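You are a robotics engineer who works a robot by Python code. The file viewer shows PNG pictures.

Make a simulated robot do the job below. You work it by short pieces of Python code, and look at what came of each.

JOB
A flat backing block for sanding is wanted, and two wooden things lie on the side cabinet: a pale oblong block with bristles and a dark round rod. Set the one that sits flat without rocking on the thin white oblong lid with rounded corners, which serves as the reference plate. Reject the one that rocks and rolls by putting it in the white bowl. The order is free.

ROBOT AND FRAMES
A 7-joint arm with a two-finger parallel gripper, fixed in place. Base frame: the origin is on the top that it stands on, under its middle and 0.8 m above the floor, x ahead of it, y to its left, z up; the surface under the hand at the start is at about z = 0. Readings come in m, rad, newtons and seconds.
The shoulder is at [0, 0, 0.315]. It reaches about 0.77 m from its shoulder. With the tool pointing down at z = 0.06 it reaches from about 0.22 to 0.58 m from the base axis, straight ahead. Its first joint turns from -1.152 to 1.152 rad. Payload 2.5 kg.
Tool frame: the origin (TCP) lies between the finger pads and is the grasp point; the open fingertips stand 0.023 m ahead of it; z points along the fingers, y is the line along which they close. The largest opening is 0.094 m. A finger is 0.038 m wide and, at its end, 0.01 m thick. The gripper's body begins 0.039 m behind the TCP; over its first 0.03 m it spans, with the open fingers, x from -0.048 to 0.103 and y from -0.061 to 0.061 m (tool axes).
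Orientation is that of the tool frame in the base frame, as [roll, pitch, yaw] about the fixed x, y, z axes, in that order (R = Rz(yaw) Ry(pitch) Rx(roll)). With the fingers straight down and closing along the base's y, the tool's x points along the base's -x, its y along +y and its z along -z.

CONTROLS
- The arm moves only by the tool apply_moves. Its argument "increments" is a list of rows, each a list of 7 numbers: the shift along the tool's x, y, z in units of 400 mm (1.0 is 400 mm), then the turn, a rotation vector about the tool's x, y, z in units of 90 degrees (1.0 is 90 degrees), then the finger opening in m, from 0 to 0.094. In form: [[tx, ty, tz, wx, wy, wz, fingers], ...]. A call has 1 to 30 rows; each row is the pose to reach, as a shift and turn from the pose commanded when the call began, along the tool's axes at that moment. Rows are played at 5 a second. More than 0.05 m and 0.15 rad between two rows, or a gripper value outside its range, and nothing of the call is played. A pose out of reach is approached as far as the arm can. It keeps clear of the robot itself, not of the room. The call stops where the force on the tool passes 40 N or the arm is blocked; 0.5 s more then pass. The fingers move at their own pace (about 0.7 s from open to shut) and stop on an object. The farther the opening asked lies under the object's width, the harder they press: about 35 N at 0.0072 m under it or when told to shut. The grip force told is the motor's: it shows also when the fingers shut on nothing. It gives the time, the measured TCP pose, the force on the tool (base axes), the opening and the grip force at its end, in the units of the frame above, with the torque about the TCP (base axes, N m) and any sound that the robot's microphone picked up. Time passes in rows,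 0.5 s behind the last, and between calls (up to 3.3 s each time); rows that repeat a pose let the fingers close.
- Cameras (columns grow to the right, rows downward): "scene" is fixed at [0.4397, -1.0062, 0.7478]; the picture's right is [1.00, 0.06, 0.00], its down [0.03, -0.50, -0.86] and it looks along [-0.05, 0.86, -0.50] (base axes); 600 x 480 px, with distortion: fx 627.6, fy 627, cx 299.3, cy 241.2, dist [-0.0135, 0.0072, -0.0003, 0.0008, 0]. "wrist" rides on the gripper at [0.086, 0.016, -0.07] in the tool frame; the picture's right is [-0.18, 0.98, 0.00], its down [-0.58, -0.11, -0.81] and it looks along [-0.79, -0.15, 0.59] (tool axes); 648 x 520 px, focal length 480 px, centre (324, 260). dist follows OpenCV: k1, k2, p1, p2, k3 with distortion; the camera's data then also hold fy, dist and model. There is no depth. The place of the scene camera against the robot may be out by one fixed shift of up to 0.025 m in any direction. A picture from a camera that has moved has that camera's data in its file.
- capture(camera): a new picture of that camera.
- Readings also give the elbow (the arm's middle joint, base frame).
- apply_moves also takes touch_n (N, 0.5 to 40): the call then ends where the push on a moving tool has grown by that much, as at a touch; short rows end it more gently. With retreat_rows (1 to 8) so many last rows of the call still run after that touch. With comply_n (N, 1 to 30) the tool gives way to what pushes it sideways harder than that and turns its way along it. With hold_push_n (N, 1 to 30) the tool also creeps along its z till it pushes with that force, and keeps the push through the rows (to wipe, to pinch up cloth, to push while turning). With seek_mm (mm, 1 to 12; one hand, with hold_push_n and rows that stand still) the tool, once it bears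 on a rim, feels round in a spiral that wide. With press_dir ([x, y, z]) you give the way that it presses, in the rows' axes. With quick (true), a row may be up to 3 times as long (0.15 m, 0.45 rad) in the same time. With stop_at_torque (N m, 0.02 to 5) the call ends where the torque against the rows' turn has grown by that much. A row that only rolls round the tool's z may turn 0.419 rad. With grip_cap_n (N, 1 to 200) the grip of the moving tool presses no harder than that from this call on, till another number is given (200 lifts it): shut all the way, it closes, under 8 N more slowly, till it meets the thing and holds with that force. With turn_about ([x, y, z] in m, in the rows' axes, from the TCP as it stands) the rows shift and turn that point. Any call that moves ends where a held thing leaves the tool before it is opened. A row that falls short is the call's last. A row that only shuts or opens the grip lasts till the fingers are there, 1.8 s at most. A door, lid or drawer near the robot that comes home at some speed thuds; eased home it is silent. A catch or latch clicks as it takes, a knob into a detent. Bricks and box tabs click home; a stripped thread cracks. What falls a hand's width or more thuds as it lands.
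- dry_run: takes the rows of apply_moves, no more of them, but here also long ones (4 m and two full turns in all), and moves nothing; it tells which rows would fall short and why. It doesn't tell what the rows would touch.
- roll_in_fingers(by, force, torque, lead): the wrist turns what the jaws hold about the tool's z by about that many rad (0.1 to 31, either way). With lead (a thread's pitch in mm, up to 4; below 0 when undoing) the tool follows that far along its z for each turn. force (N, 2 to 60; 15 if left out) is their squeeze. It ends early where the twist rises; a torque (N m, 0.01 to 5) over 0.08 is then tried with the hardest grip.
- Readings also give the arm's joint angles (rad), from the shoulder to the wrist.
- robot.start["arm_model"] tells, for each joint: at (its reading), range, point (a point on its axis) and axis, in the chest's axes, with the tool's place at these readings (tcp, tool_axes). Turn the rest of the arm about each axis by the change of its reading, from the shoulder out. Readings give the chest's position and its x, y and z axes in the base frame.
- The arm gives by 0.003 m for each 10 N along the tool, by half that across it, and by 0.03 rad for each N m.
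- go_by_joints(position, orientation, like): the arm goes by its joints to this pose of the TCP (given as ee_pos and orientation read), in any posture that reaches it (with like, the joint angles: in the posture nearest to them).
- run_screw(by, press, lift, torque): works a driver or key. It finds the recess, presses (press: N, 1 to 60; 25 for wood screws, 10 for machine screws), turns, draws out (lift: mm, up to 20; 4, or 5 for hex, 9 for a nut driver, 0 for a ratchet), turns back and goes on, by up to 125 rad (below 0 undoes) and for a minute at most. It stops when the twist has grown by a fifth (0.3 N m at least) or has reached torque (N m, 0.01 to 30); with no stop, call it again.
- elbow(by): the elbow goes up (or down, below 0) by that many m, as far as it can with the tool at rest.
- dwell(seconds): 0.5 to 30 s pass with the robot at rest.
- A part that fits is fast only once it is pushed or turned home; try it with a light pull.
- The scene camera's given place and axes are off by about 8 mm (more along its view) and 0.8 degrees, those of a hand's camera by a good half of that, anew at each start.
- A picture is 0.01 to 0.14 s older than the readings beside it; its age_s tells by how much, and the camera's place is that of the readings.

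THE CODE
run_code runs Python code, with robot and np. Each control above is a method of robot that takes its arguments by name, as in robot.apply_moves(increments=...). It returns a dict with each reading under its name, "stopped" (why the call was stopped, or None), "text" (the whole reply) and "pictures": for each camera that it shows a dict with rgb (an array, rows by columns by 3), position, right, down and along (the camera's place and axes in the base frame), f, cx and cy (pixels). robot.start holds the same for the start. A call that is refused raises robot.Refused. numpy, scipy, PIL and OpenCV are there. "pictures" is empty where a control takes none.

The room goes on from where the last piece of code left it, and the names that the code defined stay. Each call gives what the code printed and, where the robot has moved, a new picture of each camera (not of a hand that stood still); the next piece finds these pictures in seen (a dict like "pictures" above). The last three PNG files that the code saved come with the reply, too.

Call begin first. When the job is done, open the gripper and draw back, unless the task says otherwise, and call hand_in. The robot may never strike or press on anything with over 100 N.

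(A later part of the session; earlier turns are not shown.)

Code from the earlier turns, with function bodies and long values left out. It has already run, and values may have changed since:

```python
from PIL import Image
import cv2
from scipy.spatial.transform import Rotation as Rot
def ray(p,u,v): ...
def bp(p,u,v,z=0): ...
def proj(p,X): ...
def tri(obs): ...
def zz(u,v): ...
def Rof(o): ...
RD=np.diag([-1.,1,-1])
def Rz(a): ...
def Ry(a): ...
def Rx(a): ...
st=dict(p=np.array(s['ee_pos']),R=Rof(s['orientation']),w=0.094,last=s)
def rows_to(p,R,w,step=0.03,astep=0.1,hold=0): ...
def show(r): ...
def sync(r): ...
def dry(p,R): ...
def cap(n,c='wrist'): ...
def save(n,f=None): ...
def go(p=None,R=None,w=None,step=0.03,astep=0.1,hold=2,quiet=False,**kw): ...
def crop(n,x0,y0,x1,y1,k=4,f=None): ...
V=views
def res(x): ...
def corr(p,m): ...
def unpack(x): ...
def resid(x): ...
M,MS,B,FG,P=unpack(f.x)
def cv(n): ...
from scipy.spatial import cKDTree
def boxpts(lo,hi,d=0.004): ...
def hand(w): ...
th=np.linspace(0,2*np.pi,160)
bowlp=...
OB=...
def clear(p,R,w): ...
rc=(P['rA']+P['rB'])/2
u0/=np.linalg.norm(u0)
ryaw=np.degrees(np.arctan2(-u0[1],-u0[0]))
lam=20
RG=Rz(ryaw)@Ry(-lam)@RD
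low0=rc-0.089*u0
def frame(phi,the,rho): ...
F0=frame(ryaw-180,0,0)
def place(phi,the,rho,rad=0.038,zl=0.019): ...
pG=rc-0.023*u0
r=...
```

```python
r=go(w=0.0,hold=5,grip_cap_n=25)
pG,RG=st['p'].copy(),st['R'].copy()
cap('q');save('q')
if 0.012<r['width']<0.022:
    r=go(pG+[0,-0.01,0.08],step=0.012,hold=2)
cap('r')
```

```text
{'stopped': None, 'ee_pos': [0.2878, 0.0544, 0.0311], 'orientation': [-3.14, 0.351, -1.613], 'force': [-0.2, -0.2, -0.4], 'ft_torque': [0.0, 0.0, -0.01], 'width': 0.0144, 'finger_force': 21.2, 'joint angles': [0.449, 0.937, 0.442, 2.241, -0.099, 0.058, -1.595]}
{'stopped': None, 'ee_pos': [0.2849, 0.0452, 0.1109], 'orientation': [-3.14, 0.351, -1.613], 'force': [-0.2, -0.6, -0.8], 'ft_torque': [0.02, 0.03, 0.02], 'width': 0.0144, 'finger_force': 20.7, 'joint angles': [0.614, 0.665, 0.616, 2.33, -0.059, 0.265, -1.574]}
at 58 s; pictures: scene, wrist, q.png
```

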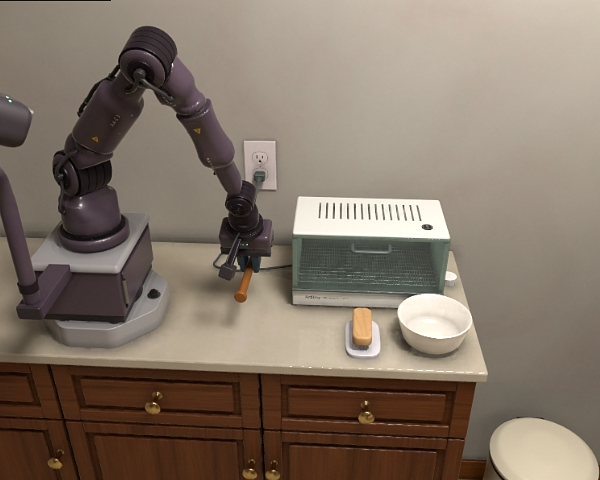

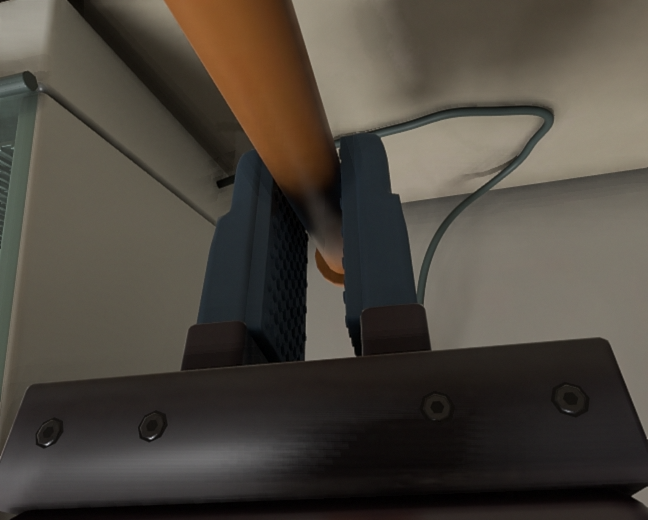

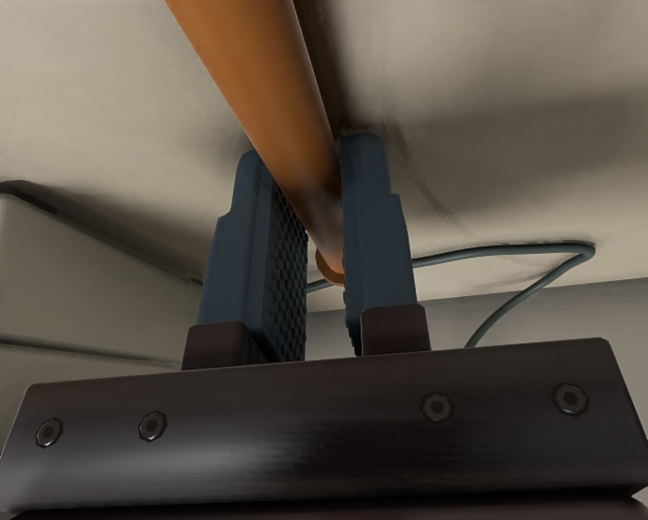

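```python
low0=rc-0.089*u0+[0.0012,0,0]
rod_t=(np.array([low0+t*u0 for t in np.linspace(0,0.178,40)])-pG)@RG
def clear2(p,R,w):
    out=clear(p,R,w); X=rod_t@R.T+p
    for o,T in OB.items():
        d=T.query(X)[0].min()-0.012
        if d<0.03: out['rod-'+o]=round(float(d),4)
    return out
pF,RF=place(-90,29,24)
print(pF)
way=[([0.30,-0.11,0.15],RG),([0.47,-0.12,0.155],RF),(pF+[0,-0.03,0.08],RF),(pF+[0,-0.012,0.04],RF),(pF,RF)]
pp,RR=st['p'],st['R']
for p,R in way:
    for t in(0.25,0.5,0.75,1):
        q=pp+(np.array(p)-pp)*t; Rq=RR@Rot.from_rotvec(Rot.from_matrix(RR.T@R).as_rotvec()*t).as_matrix()
        print(q,clear2(q,Rq,0.015))
    pp,RR=np.array(p),R
go(*way[0],step=0.025,quiet=True)
go(*way[1],step=0.025)
dry(*way[2]);dry(*way[4])
```

```text
[ 0.6293 -0.066   0.0661]
[0.2887 0.0064 0.1207] {}
[ 0.2924 -0.0324  0.1305] {}
[ 0.2962 -0.0712  0.1402] {}
[ 0.3  -0.11  0.15] {}
[ 0.3425 -0.1125  0.1512] {}
[ 0.385  -0.115   0.1525] {}
[ 0.4275 -0.1175  0.1537] {}
[ 0.47  -0.12   0.155] {}
[ 0.5098 -0.114   0.1528] {}
[ 0.5497 -0.108   0.1506] {}
[ 0.5895 -0.102   0.1483] {}
[ 0.6293 -0.096   0.1461] {}
[ 0.6293 -0.0915  0.1361] {}
[ 0.6293 -0.087   0.1261] {}
[ 0.6293 -0.0825  0.1161] {'rod-bowl': 0.0294}
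[ 0.6293 -0.078   0.1061] {'fing-bowl': 0.0229, 'body-handle': 0.026, 'rod-bowl': 0.022}
[ 0.6293 -0.075   0.0961] {'fing-bowl': 0.0182, 'body-handle': 0.0215, 'rod-bowl': 0.0162}
[ 0.6293 -0.072   0.0861] {'fing-bowl': 0.0176, 'body-handle': 0.0186, 'rod-bowl': 0.0102}
[ 0.6293 -0.069   0.0761] {'fing-bowl': 0.0173, 'body-bowl': 0.0267, 'body-handle': 0.0157, 'wrist-handle': 0.0258, 'rod-bowl': 0.0043}
[ 0.6293 -0.066   0.0661] {'fing-bowl': 0.0169, 'body-bowl': 0.0172, 'body-handle': 0.0167, 'wrist-handle': 0.0212, 'rod-bowl': -0.0015}
{'stopped': None, 'ee_pos': [0.4711, -0.1196, 0.1568], 'orientation': [-2.77, -0.181, -1.426], 'force': [0.4, 0.0, -0.7], 'ft_torque': [0.03, 0.02, -0.01], 'width': 0.0144, 'finger_force': 20.6, 'joint angles': [0.332, 0.682, 0.117, 1.792, -0.33, 0.274, -1.705]}
every row is in reach
every row is in reach
at 62 s; pictures: scene, wrist
```

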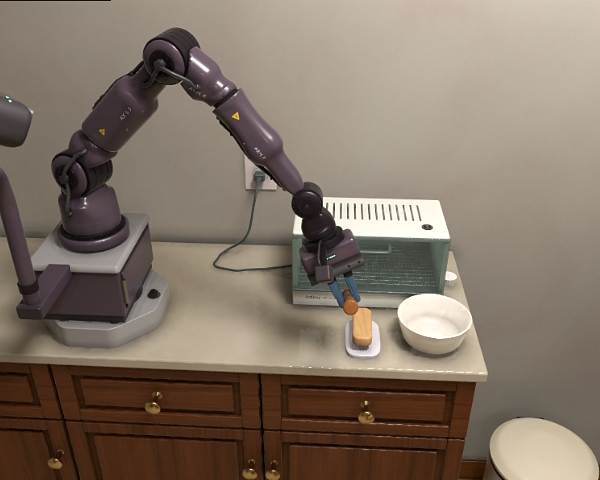

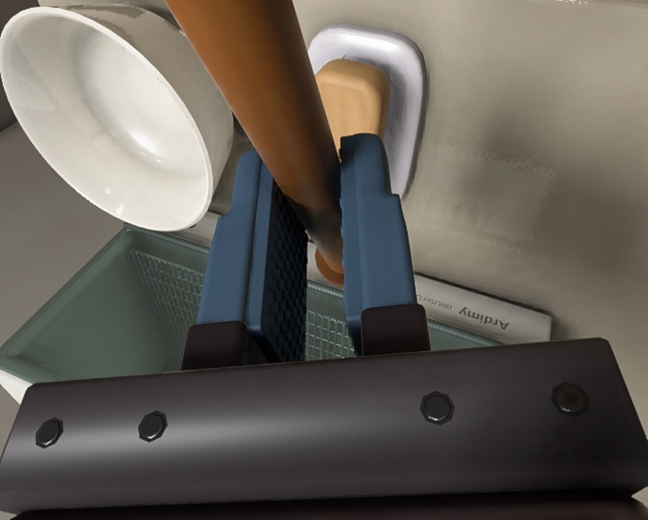

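```python
def overlay(n,f,extra=[]):
    im=V[n]['rgb'].copy();p=cv(n)
    for r_,z_,c in((B[3],B[2],(255,0,0)),(0.038,0.007,(0,160,0))):
        for t in np.linspace(0,2*np.pi,60):
            u,v=proj(p,[B[0]+r_*np.cos(t),B[1]+r_*np.sin(t),z_]);cv2.circle(im,(int(round(u)),int(round(v))),1,c,-1)
    for X in extra:
        u,v=proj(p,X);cv2.circle(im,(int(round(u)),int(round(v))),3,(0,0,255),-1)
    Image.fromarray(im).resize((im.shape[1]*3//2,im.shape[0]*3//2),Image.BICUBIC).save(f)
cap('t');overlay('t','ov_t.png')
r=go(*way[2],step=0.02,hold=3);print(r['elbow'])
cap('u');overlay('u','ov_u.png',[st['p']+st['R']@rod_t[0]])
```

```text
{'stopped': None, 'ee_pos': [0.628, -0.0978, 0.1464], 'orientation': [-2.766, -0.18, -1.438], 'force': [-0.4, 0.7, 0.1], 'ft_torque': [0.03, -0.01, 0.03], 'width': 0.0144, 'finger_force': 20.9, 'joint angles': [0.208, 1.161, 0.169, 0.873, -0.312, 0.719, -1.717]}
[0.2809, -0.0551, 0.4082]
at 65 s; pictures: scene, wrist, ov_t.png, ov_u.png
```

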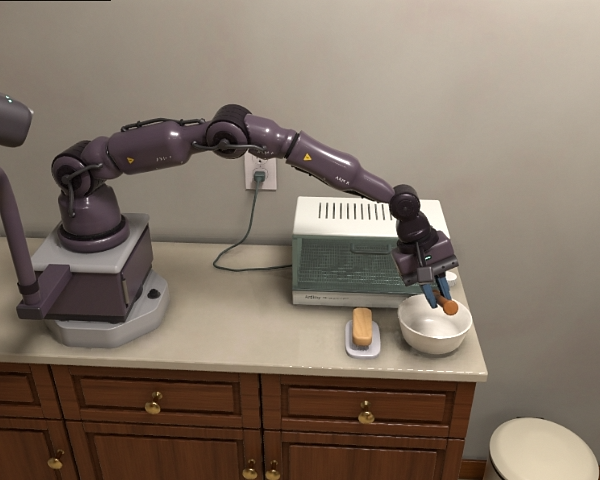

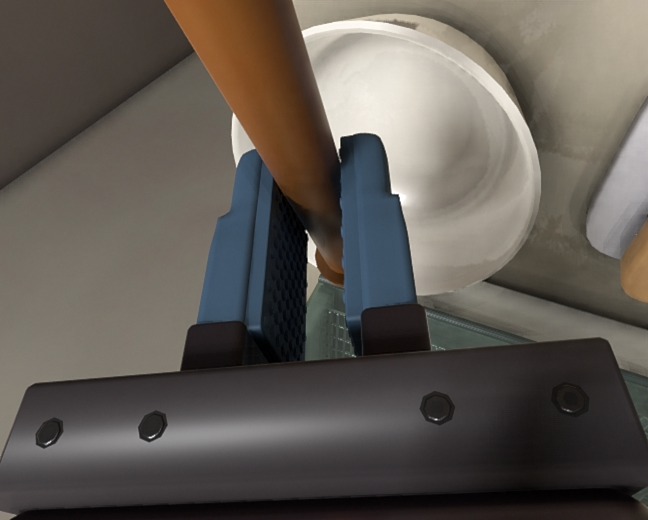

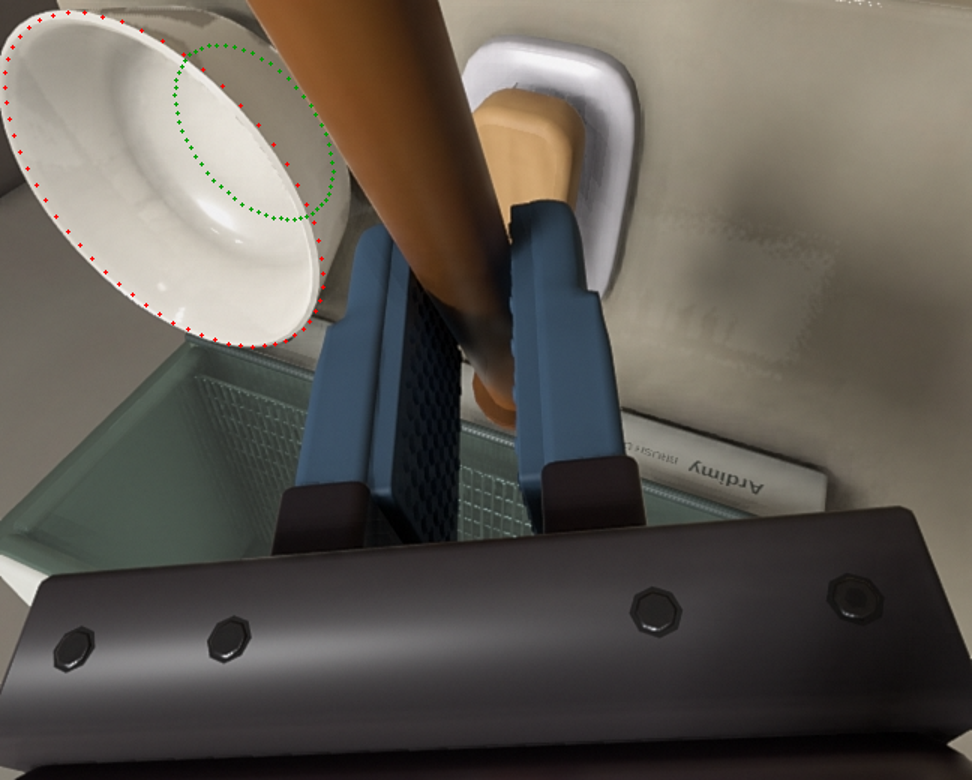

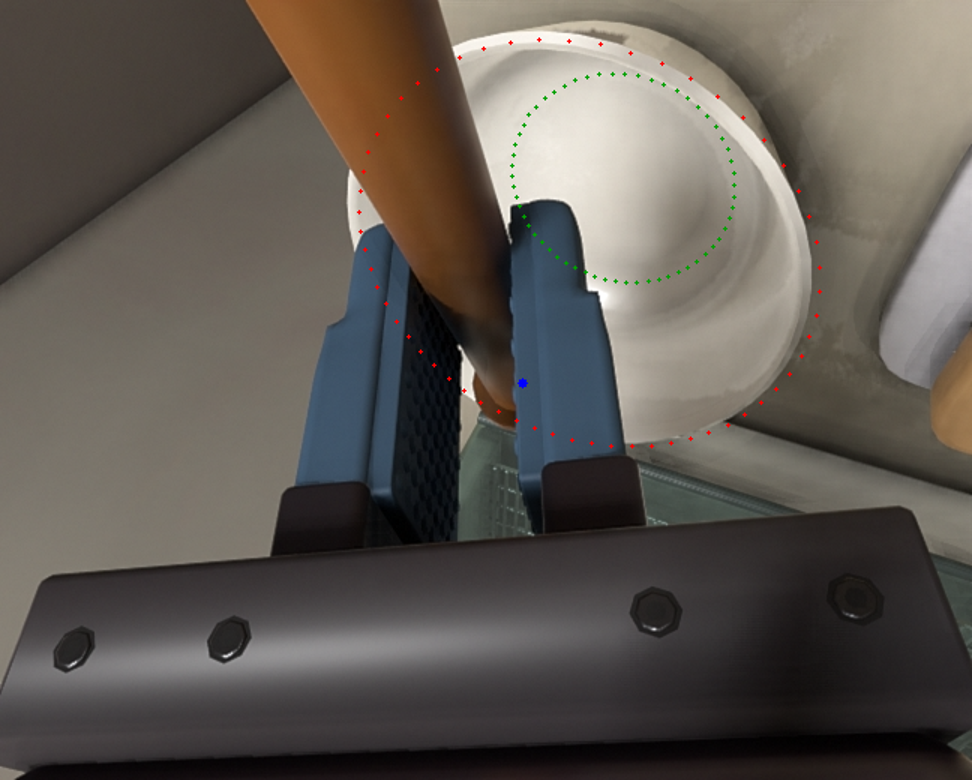

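```python
B[0]=0.640;B[1]=-0.056
pF,RF=place(-90,30,24,rad=0.038)
print(pF)
r=go(pF+[0,-0.005,0.02],RF,step=0.008,hold=2,touch_n=2.5);print(r['elbow'])
cap('v');overlay('v','ov_v.png',[st['p']+st['R']@rod_t[0]])
cap('s6','scene');crop('s6',330,190,490,370,5)
print(st['p']+st['R']@rod_t[0])
```

```text
[ 0.6319 -0.0665  0.067 ]
{'stopped': None, 'ee_pos': [0.6323, -0.071, 0.0863], 'orientation': [-2.78, -0.199, -1.425], 'force': [0.1, -0.3, 0.4], 'ft_torque': [0.01, 0.02, -0.01], 'width': 0.0144, 'finger_force': 21.1, 'joint angles': [0.138, 1.304, 0.131, 0.794, -0.339, 0.665, -1.653]}
[0.2923, -0.0377, 0.3687]
[ 0.6399 -0.0226  0.0382]
at 68 s; pictures: scene, wrist, ov_v.png, crop_s6.png
```

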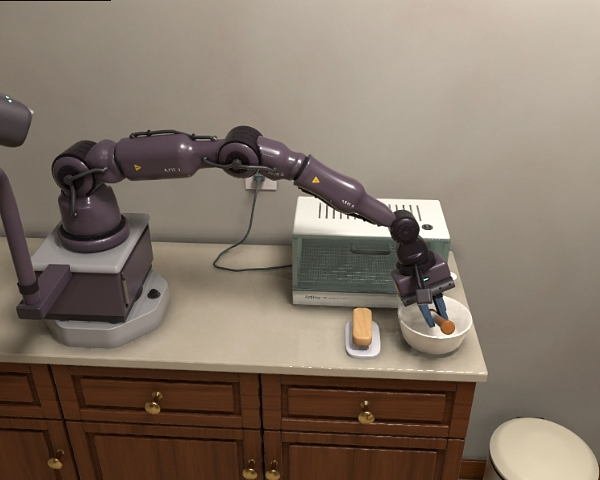

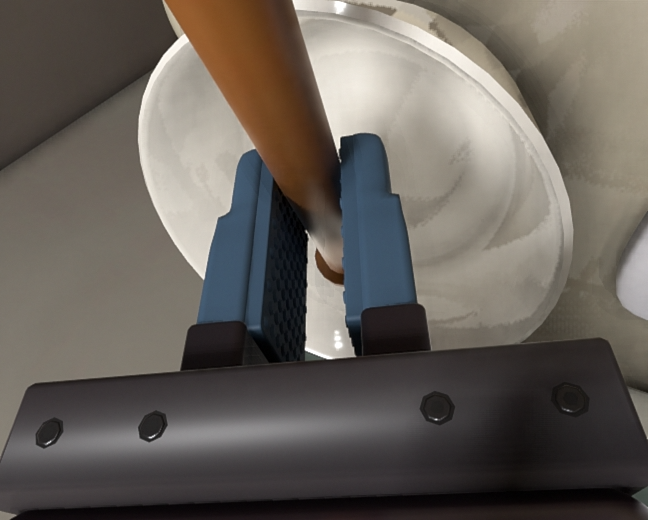

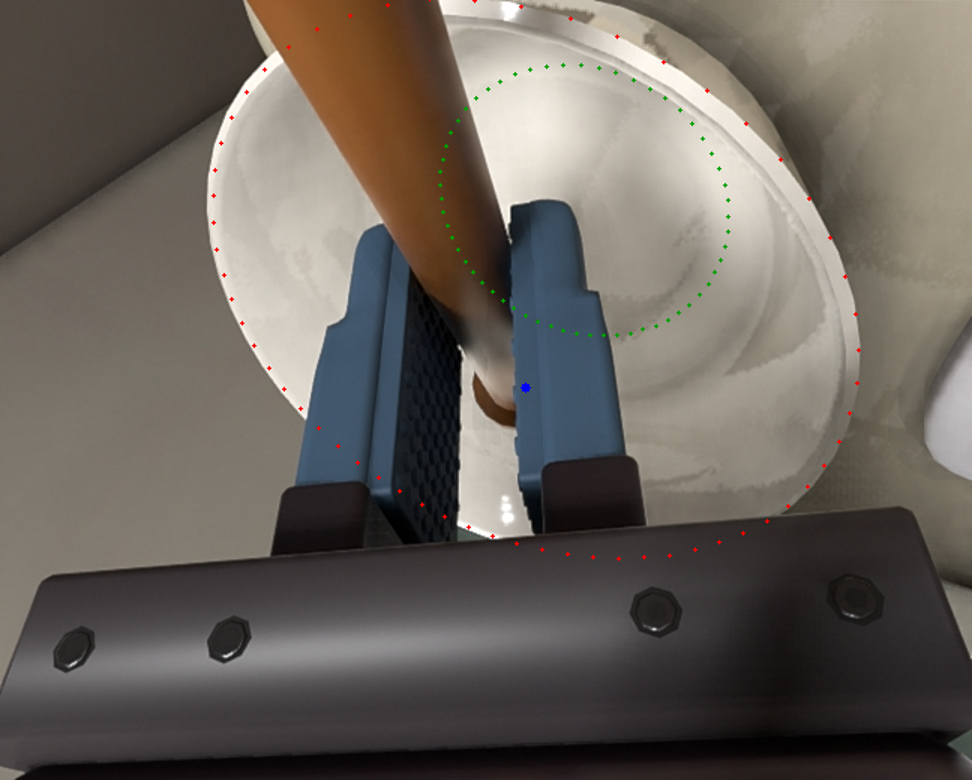

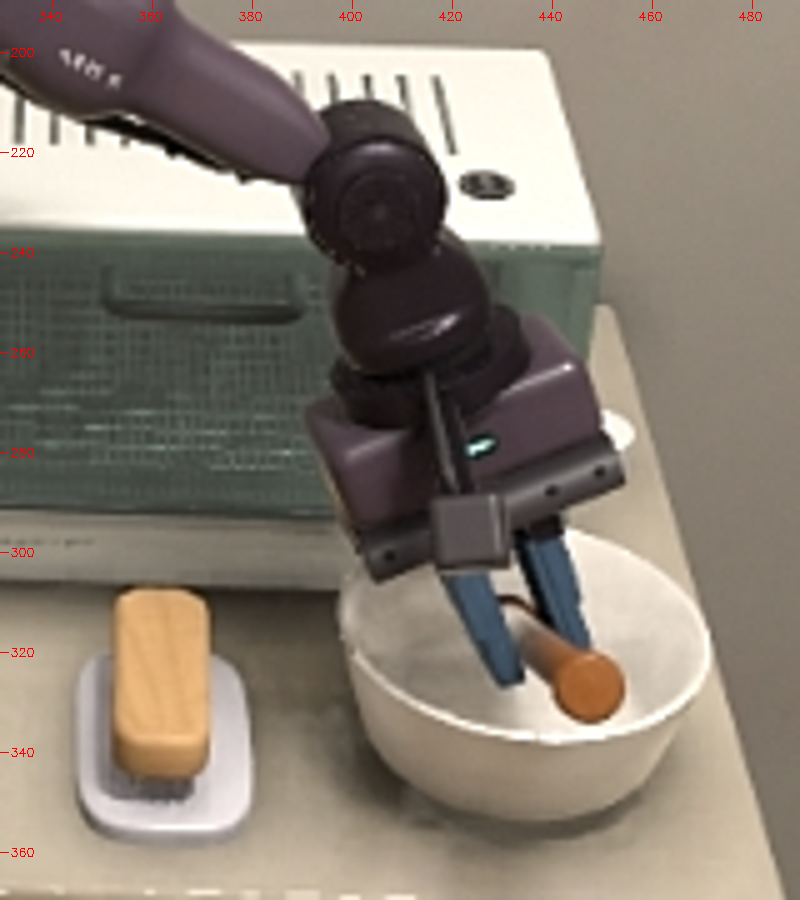

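```python
r=go(pF+[0,0,0.008],RF,step=0.002,hold=1,touch_n=2)
if not r['stopped']: r=go(pF+[0,0,-0.007],RF,step=0.001,hold=1,touch_n=1.8)
r=robot.dwell(seconds=0.5);sync(r);print(r['text'])
lowE=st['p']+st['R']@rod_t[0]; hiE=st['p']+st['R']@rod_t[-1]; print(lowE,hiE)
uu=(hiE-lowE)/np.linalg.norm(hiE-lowE)
rimP=np.array([B[0],B[1]-0.064,B[2]]); print('axis to rim',np.linalg.norm(np.cross(rimP-lowE,uu)))
cap('w');overlay('w','ov_w.png',[lowE])
cap('s7','scene');crop('s7',360,240,490,370,6)
```

```text
{'stopped': None, 'ee_pos': [0.631, -0.0646, 0.074], 'orientation': [-2.77, -0.197, -1.426], 'force': [-0.1, 0.5, -0.1], 'ft_torque': [0.0, -0.02, -0.01], 'width': 0.0144, 'finger_force': 20.7, 'joint angles': [0.126, 1.314, 0.12, 0.813, -0.342, 0.628, -1.63]}
{'stopped': "stopped in row 16: the force on the tool changed by as much as was asked; the commanded pose now lies on the row's line, as far along as the tool got", 'ee_pos': [0.6329, -0.0688, 0.0622], 'orientation': [-2.77, -0.199, -1.435], 'force': [0.1, 0.6, 0.1], 'ft_torque': [-0.03, 0.0, -0.02], 'width': 0.0144, 'finger_force': 21.4, 'joint angles': [0.126, 1.358, 0.119, 0.764, -0.344, 0.632, -1.628]}
["stopped in row 16: the force on the tool changed by as much as was asked; the commanded pose now lies on the row's line, as far along as the tool got"]
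t: 73.9
ee_pos: [0.6329, -0.0688, 0.0622]
orientation: [-2.77, -0.199, -1.435]
force: [0.0, 0.8, 1.4]
mean force: [-0.19, 0.69, 0.47]
ft_torque: [-0.04, 0.03, 0.01]
width: 0.0144
finger_force: 20.4
joint angles: [0.126, 1.358, 0.119, 0.764, -0.344, 0.632, -1.63]
elbow: [0.2972, -0.0337, 0.3529]
chest position: [0.0005, 0.0005, 0.3147]
chest axes: [[1.0, 0.0, 0.0], [0.0, 1.0, 0.0], [0.0, 0.0, 1.0]]
[ 0.6413 -0.0204  0.0142] [ 0.6404 -0.1745  0.1033]
axis to rim 0.007585104115971219
at 74 s; pictures: scene, wrist, ov_w.png, crop_s7.png
```

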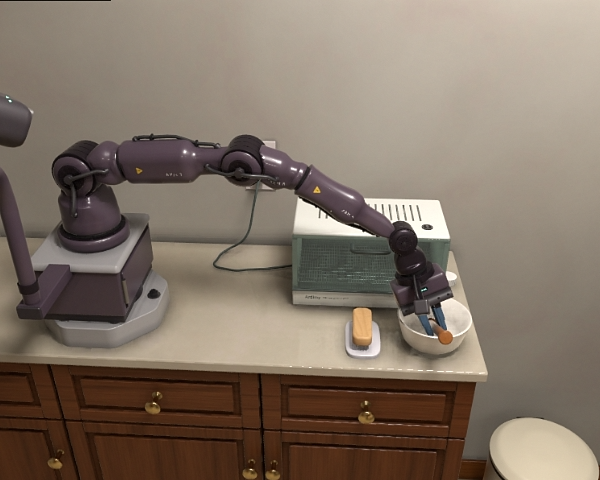

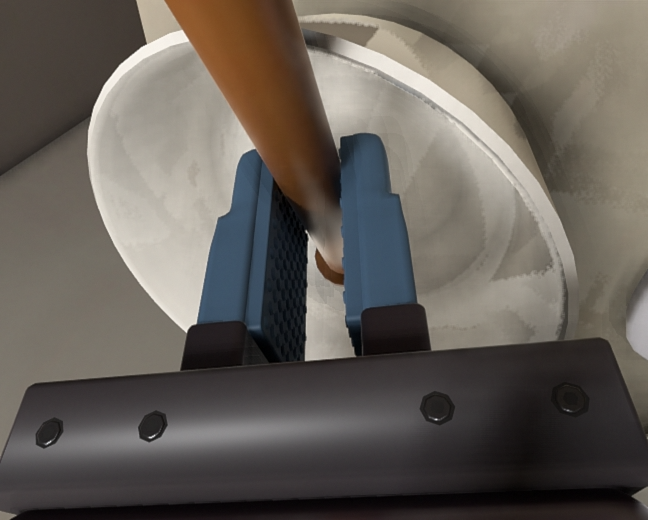

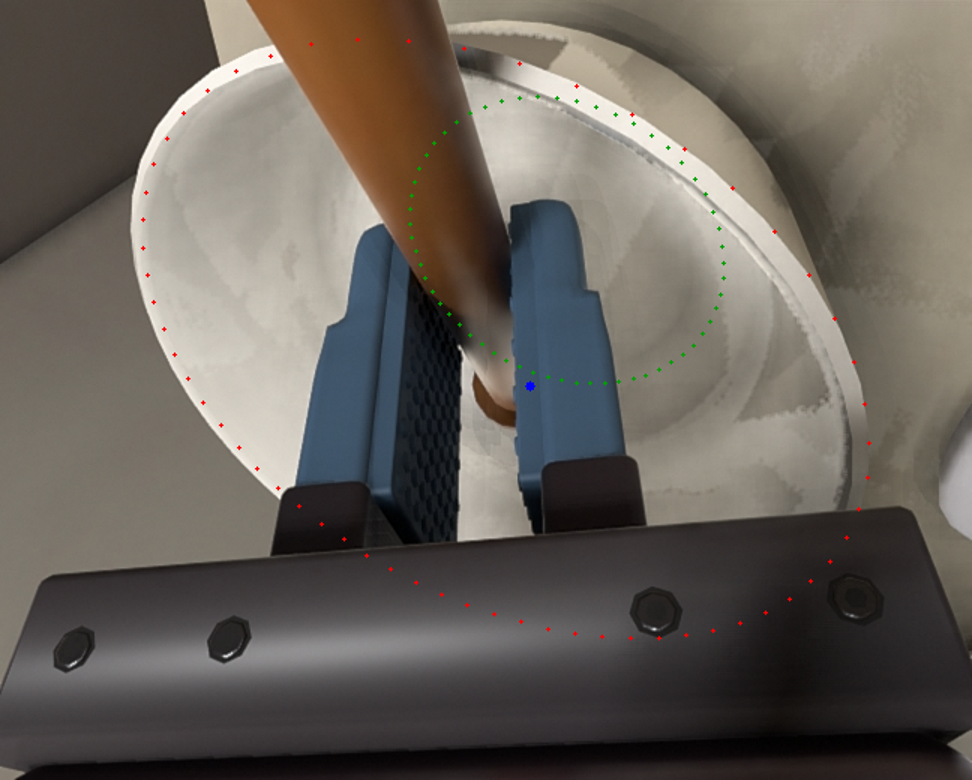

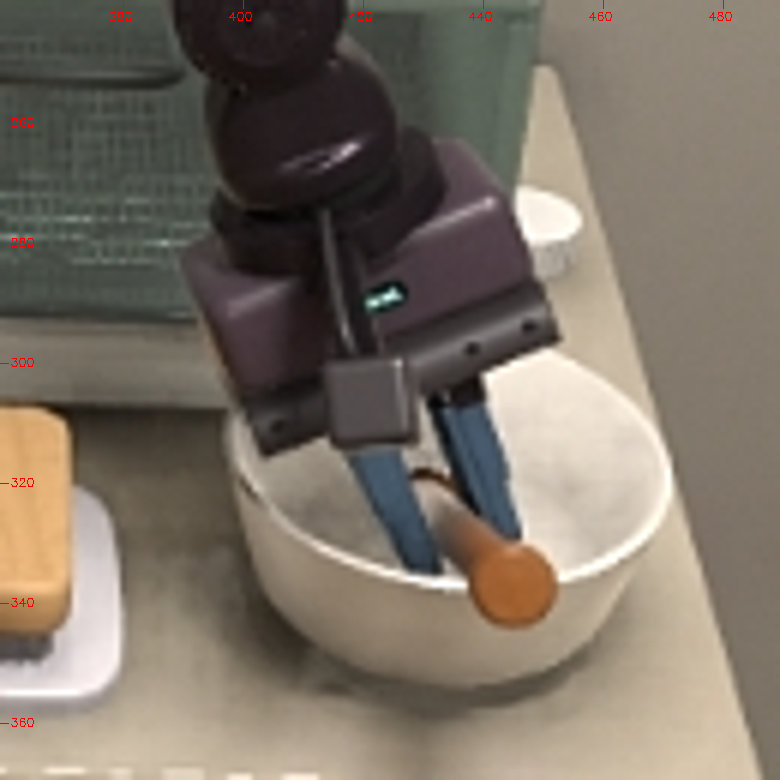

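```python
r=go(w=0.021,hold=3)
r=go(w=0.034,hold=4)
cap('s8','scene');crop('s8',360,240,490,370,6)
```

```text
{'stopped': None, 'ee_pos': [0.6329, -0.0688, 0.0622], 'orientation': [-2.77, -0.199, -1.435], 'force': [-0.5, -0.6, 0.4], 'ft_torque': [0.02, -0.01, -0.02], 'width': 0.0207, 'finger_force': 0.1, 'joint angles': [0.126, 1.358, 0.119, 0.764, -0.344, 0.632, -1.63]}
{'stopped': None, 'ee_pos': [0.6329, -0.0688, 0.0622], 'orientation': [-2.77, -0.199, -1.435], 'force': [0.5, -0.1, 0.0], 'ft_torque': [0.01, 0.0, -0.02], 'width': 0.0334, 'finger_force': 0.1, 'joint angles': [0.126, 1.358, 0.119, 0.764, -0.344, 0.632, -1.63]}
at 76 s; pictures: scene, wrist, crop_s8.png
```

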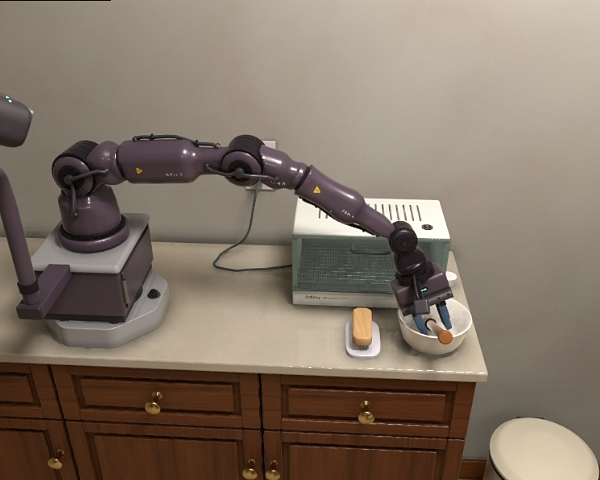

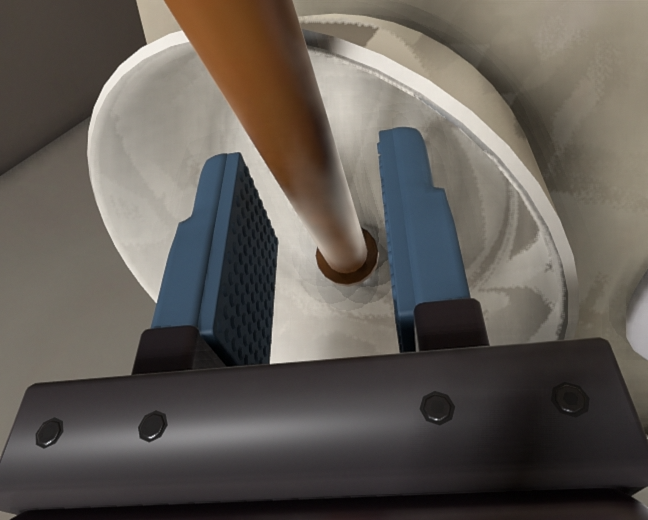

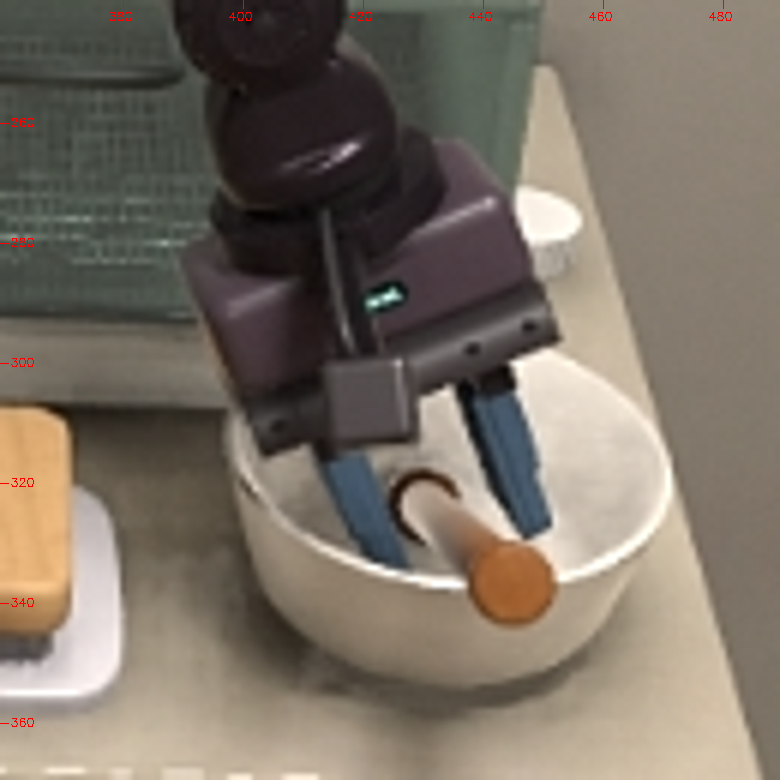

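```python
p,R=st['p'].copy(),st['R'].copy()
d=-R[:,2]+0.3*R[:,0];print(d)
for t in(0.02,0.04,0.06,0.08): print(p+t*d,clear(p+t*d,R,0.034))
r=go(p+0.03*d,step=0.006,hold=1,touch_n=3)
if not r['stopped']:
    r=go(p+0.085*d,step=0.012,hold=2)
    r=go([0.54,-0.10,0.22],step=0.02,hold=2)
cap('x');cap('s9','scene');crop('s9',320,260,490,380,6)
```

```text
[-0.3449 -0.158   0.9727]
[ 0.626  -0.072   0.0817] {'fing-bowl': 0.0087, 'body-handle': 0.0164, 'wrist-handle': 0.0273}
[ 0.6191 -0.0751  0.1011] {'fing-bowl': 0.0122, 'body-handle': 0.0194}
[ 0.6122 -0.0783  0.1206] {'fing-bowl': 0.0281, 'body-handle': 0.0253}
[ 0.6053 -0.0814  0.14  ] {}
{'stopped': None, 'ee_pos': [0.623, -0.0733, 0.0922], 'orientation': [-2.768, -0.199, -1.435], 'force': [0.3, 0.6, -0.2], 'ft_torque': [-0.02, 0.0, 0.05], 'width': 0.0334, 'finger_force': 0.0, 'joint angles': [0.141, 1.237, 0.117, 0.911, -0.346, 0.606, -1.623]}
{'stopped': None, 'ee_pos': [0.6022, -0.0811, 0.1445], 'orientation': [-2.768, -0.199, -1.435], 'force': [1.0, 0.3, -0.6], 'ft_torque': [0.01, -0.02, 0.01], 'width': 0.0334, 'finger_force': 0.0, 'joint angles': [0.178, 1.049, 0.131, 1.101, -0.342, 0.604, -1.635]}
{'stopped': None, 'ee_pos': [0.5383, -0.1007, 0.219], 'orientation': [-2.77, -0.199, -1.435], 'force': [-0.3, 0.3, -0.4], 'ft_torque': [0.02, 0.01, 0.0], 'width': 0.0334, 'finger_force': 0.1, 'joint angles': [0.274, 0.719, 0.166, 1.463, -0.326, 0.571, -1.676]}
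at 81 s; pictures: scene, wrist, crop_s9.png
```

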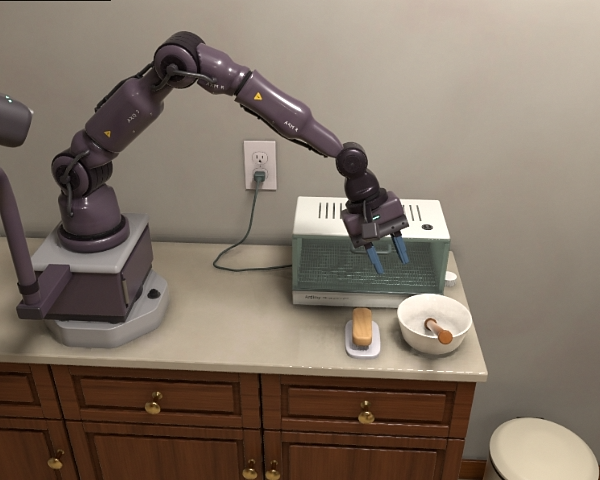

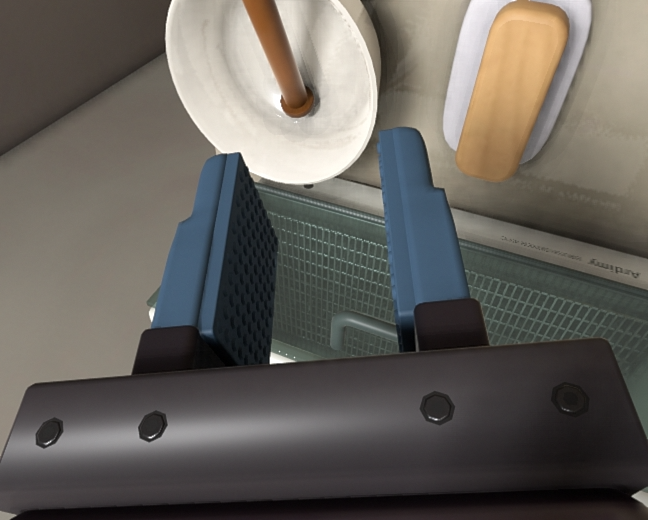

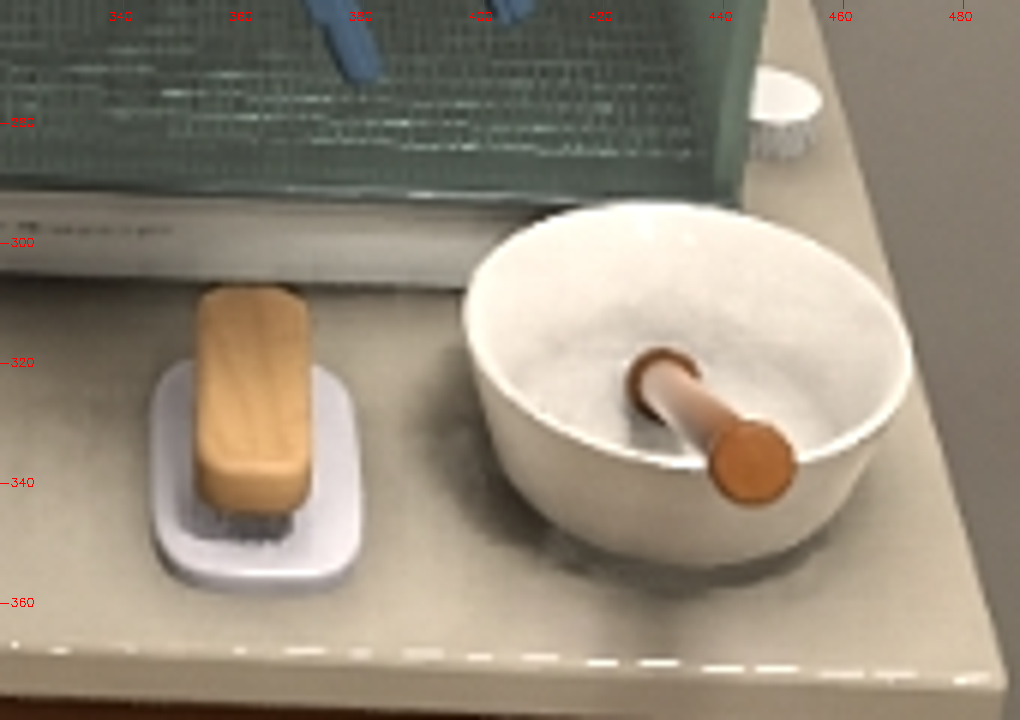

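```python
go([0.44,-0.10,0.30],w=0.094,quiet=True)
go([0.43,-0.08,0.31],Ry(12)@RD,hold=3)
cap('y');cap('s10','scene')
r=robot.dwell(seconds=8);sync(r);print(r['text'])
cap('z');cap('s11','scene')
crop('z',230,0,520,340,3)
for a,b in(('y','z'),('s10','s11')):
    dd=np.abs(cv2.blur(V[a]['rgb'].astype(float),(3,3))-cv2.blur(V[b]['rgb'].astype(float),(3,3))).max(2);print(a,(dd>25).sum())
```

```text
{'stopped': None, 'ee_pos': [0.4276, -0.0831, 0.3085], 'orientation': [-3.136, -0.215, 3.136], 'force': [0.0, -0.5, -0.7], 'ft_torque': [-0.05, 0.02, 0.02], 'width': 0.094, 'finger_force': 0.0, 'joint angles': [0.127, 0.555, -0.072, 1.381, -0.007, 1.417, -0.187]}
t: 95.1
ee_pos: [0.4276, -0.0831, 0.3086]
orientation: [-3.138, -0.212, 3.139]
force: [-0.8, 0.4, -0.4]
mean force: [-0.07, -0.08, -0.04]
ft_torque: [-0.03, -0.01, -0.01]
width: 0.094
finger_force: 0.1
joint angles: [0.127, 0.555, -0.072, 1.381, -0.007, 1.415, -0.187]
elbow: [0.1812, -0.024, 0.5574]
chest position: [0.0005, 0.0005, 0.3147]
chest axes: [[1.0, 0.0, 0.0], [0.0, 1.0, 0.0], [0.0, 0.0, 1.0]]
y 21040
s10 0
at 95 s; pictures: scene, wrist, crop_z.png
```

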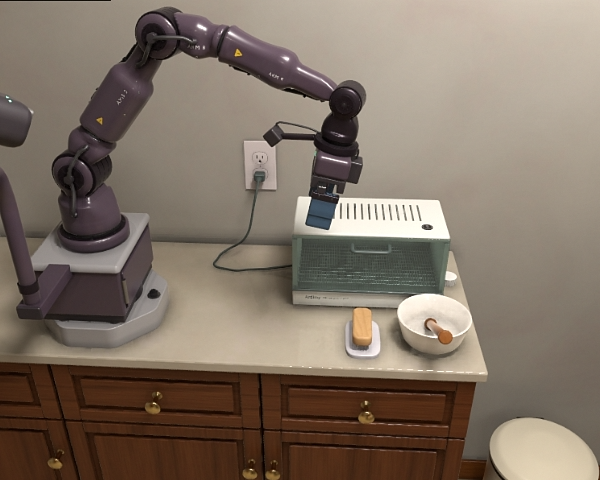

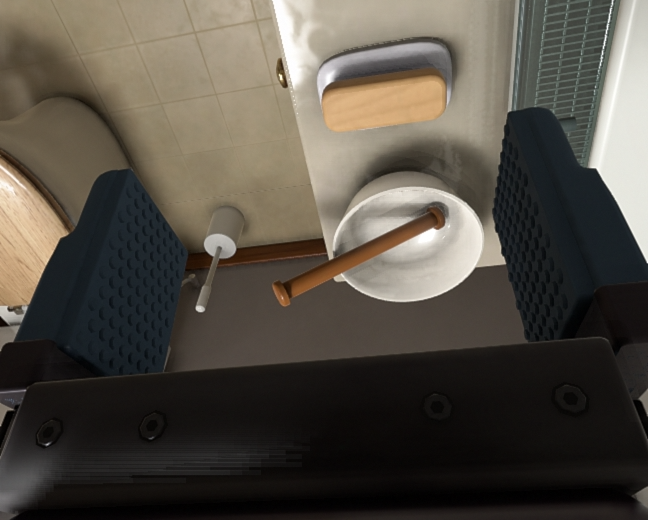

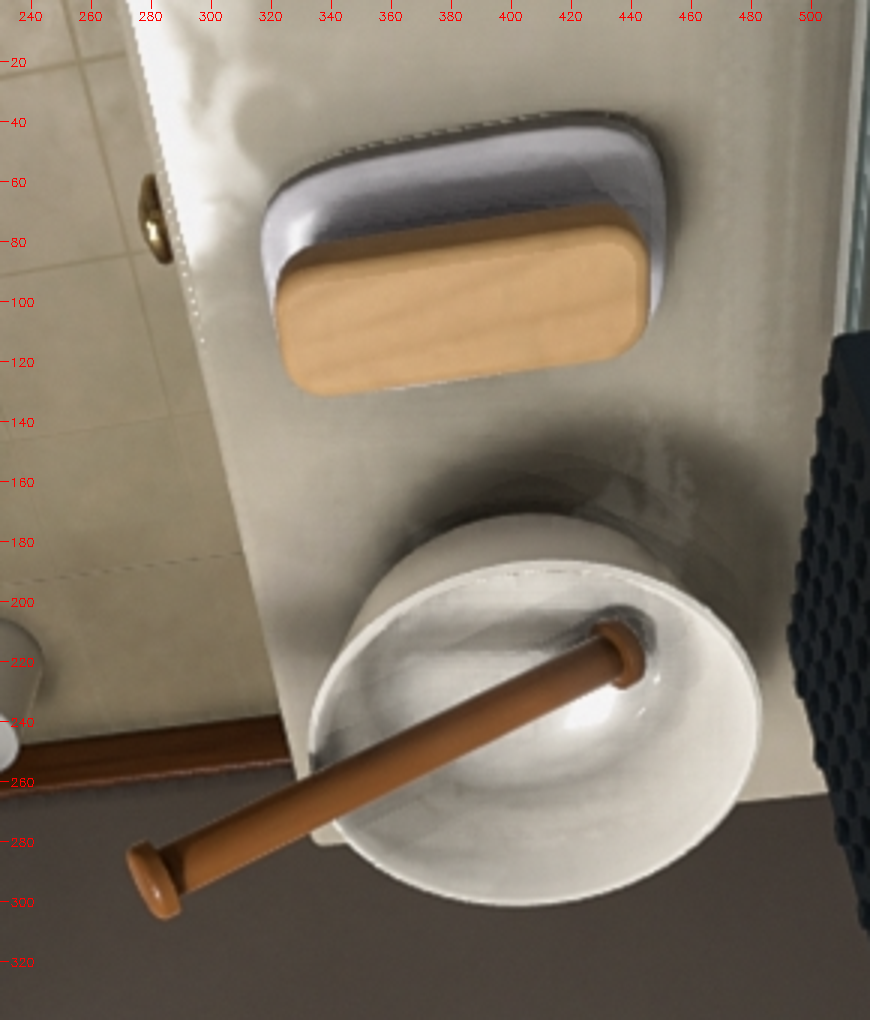

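Request:
hand_in()

```text
Handed in.
```

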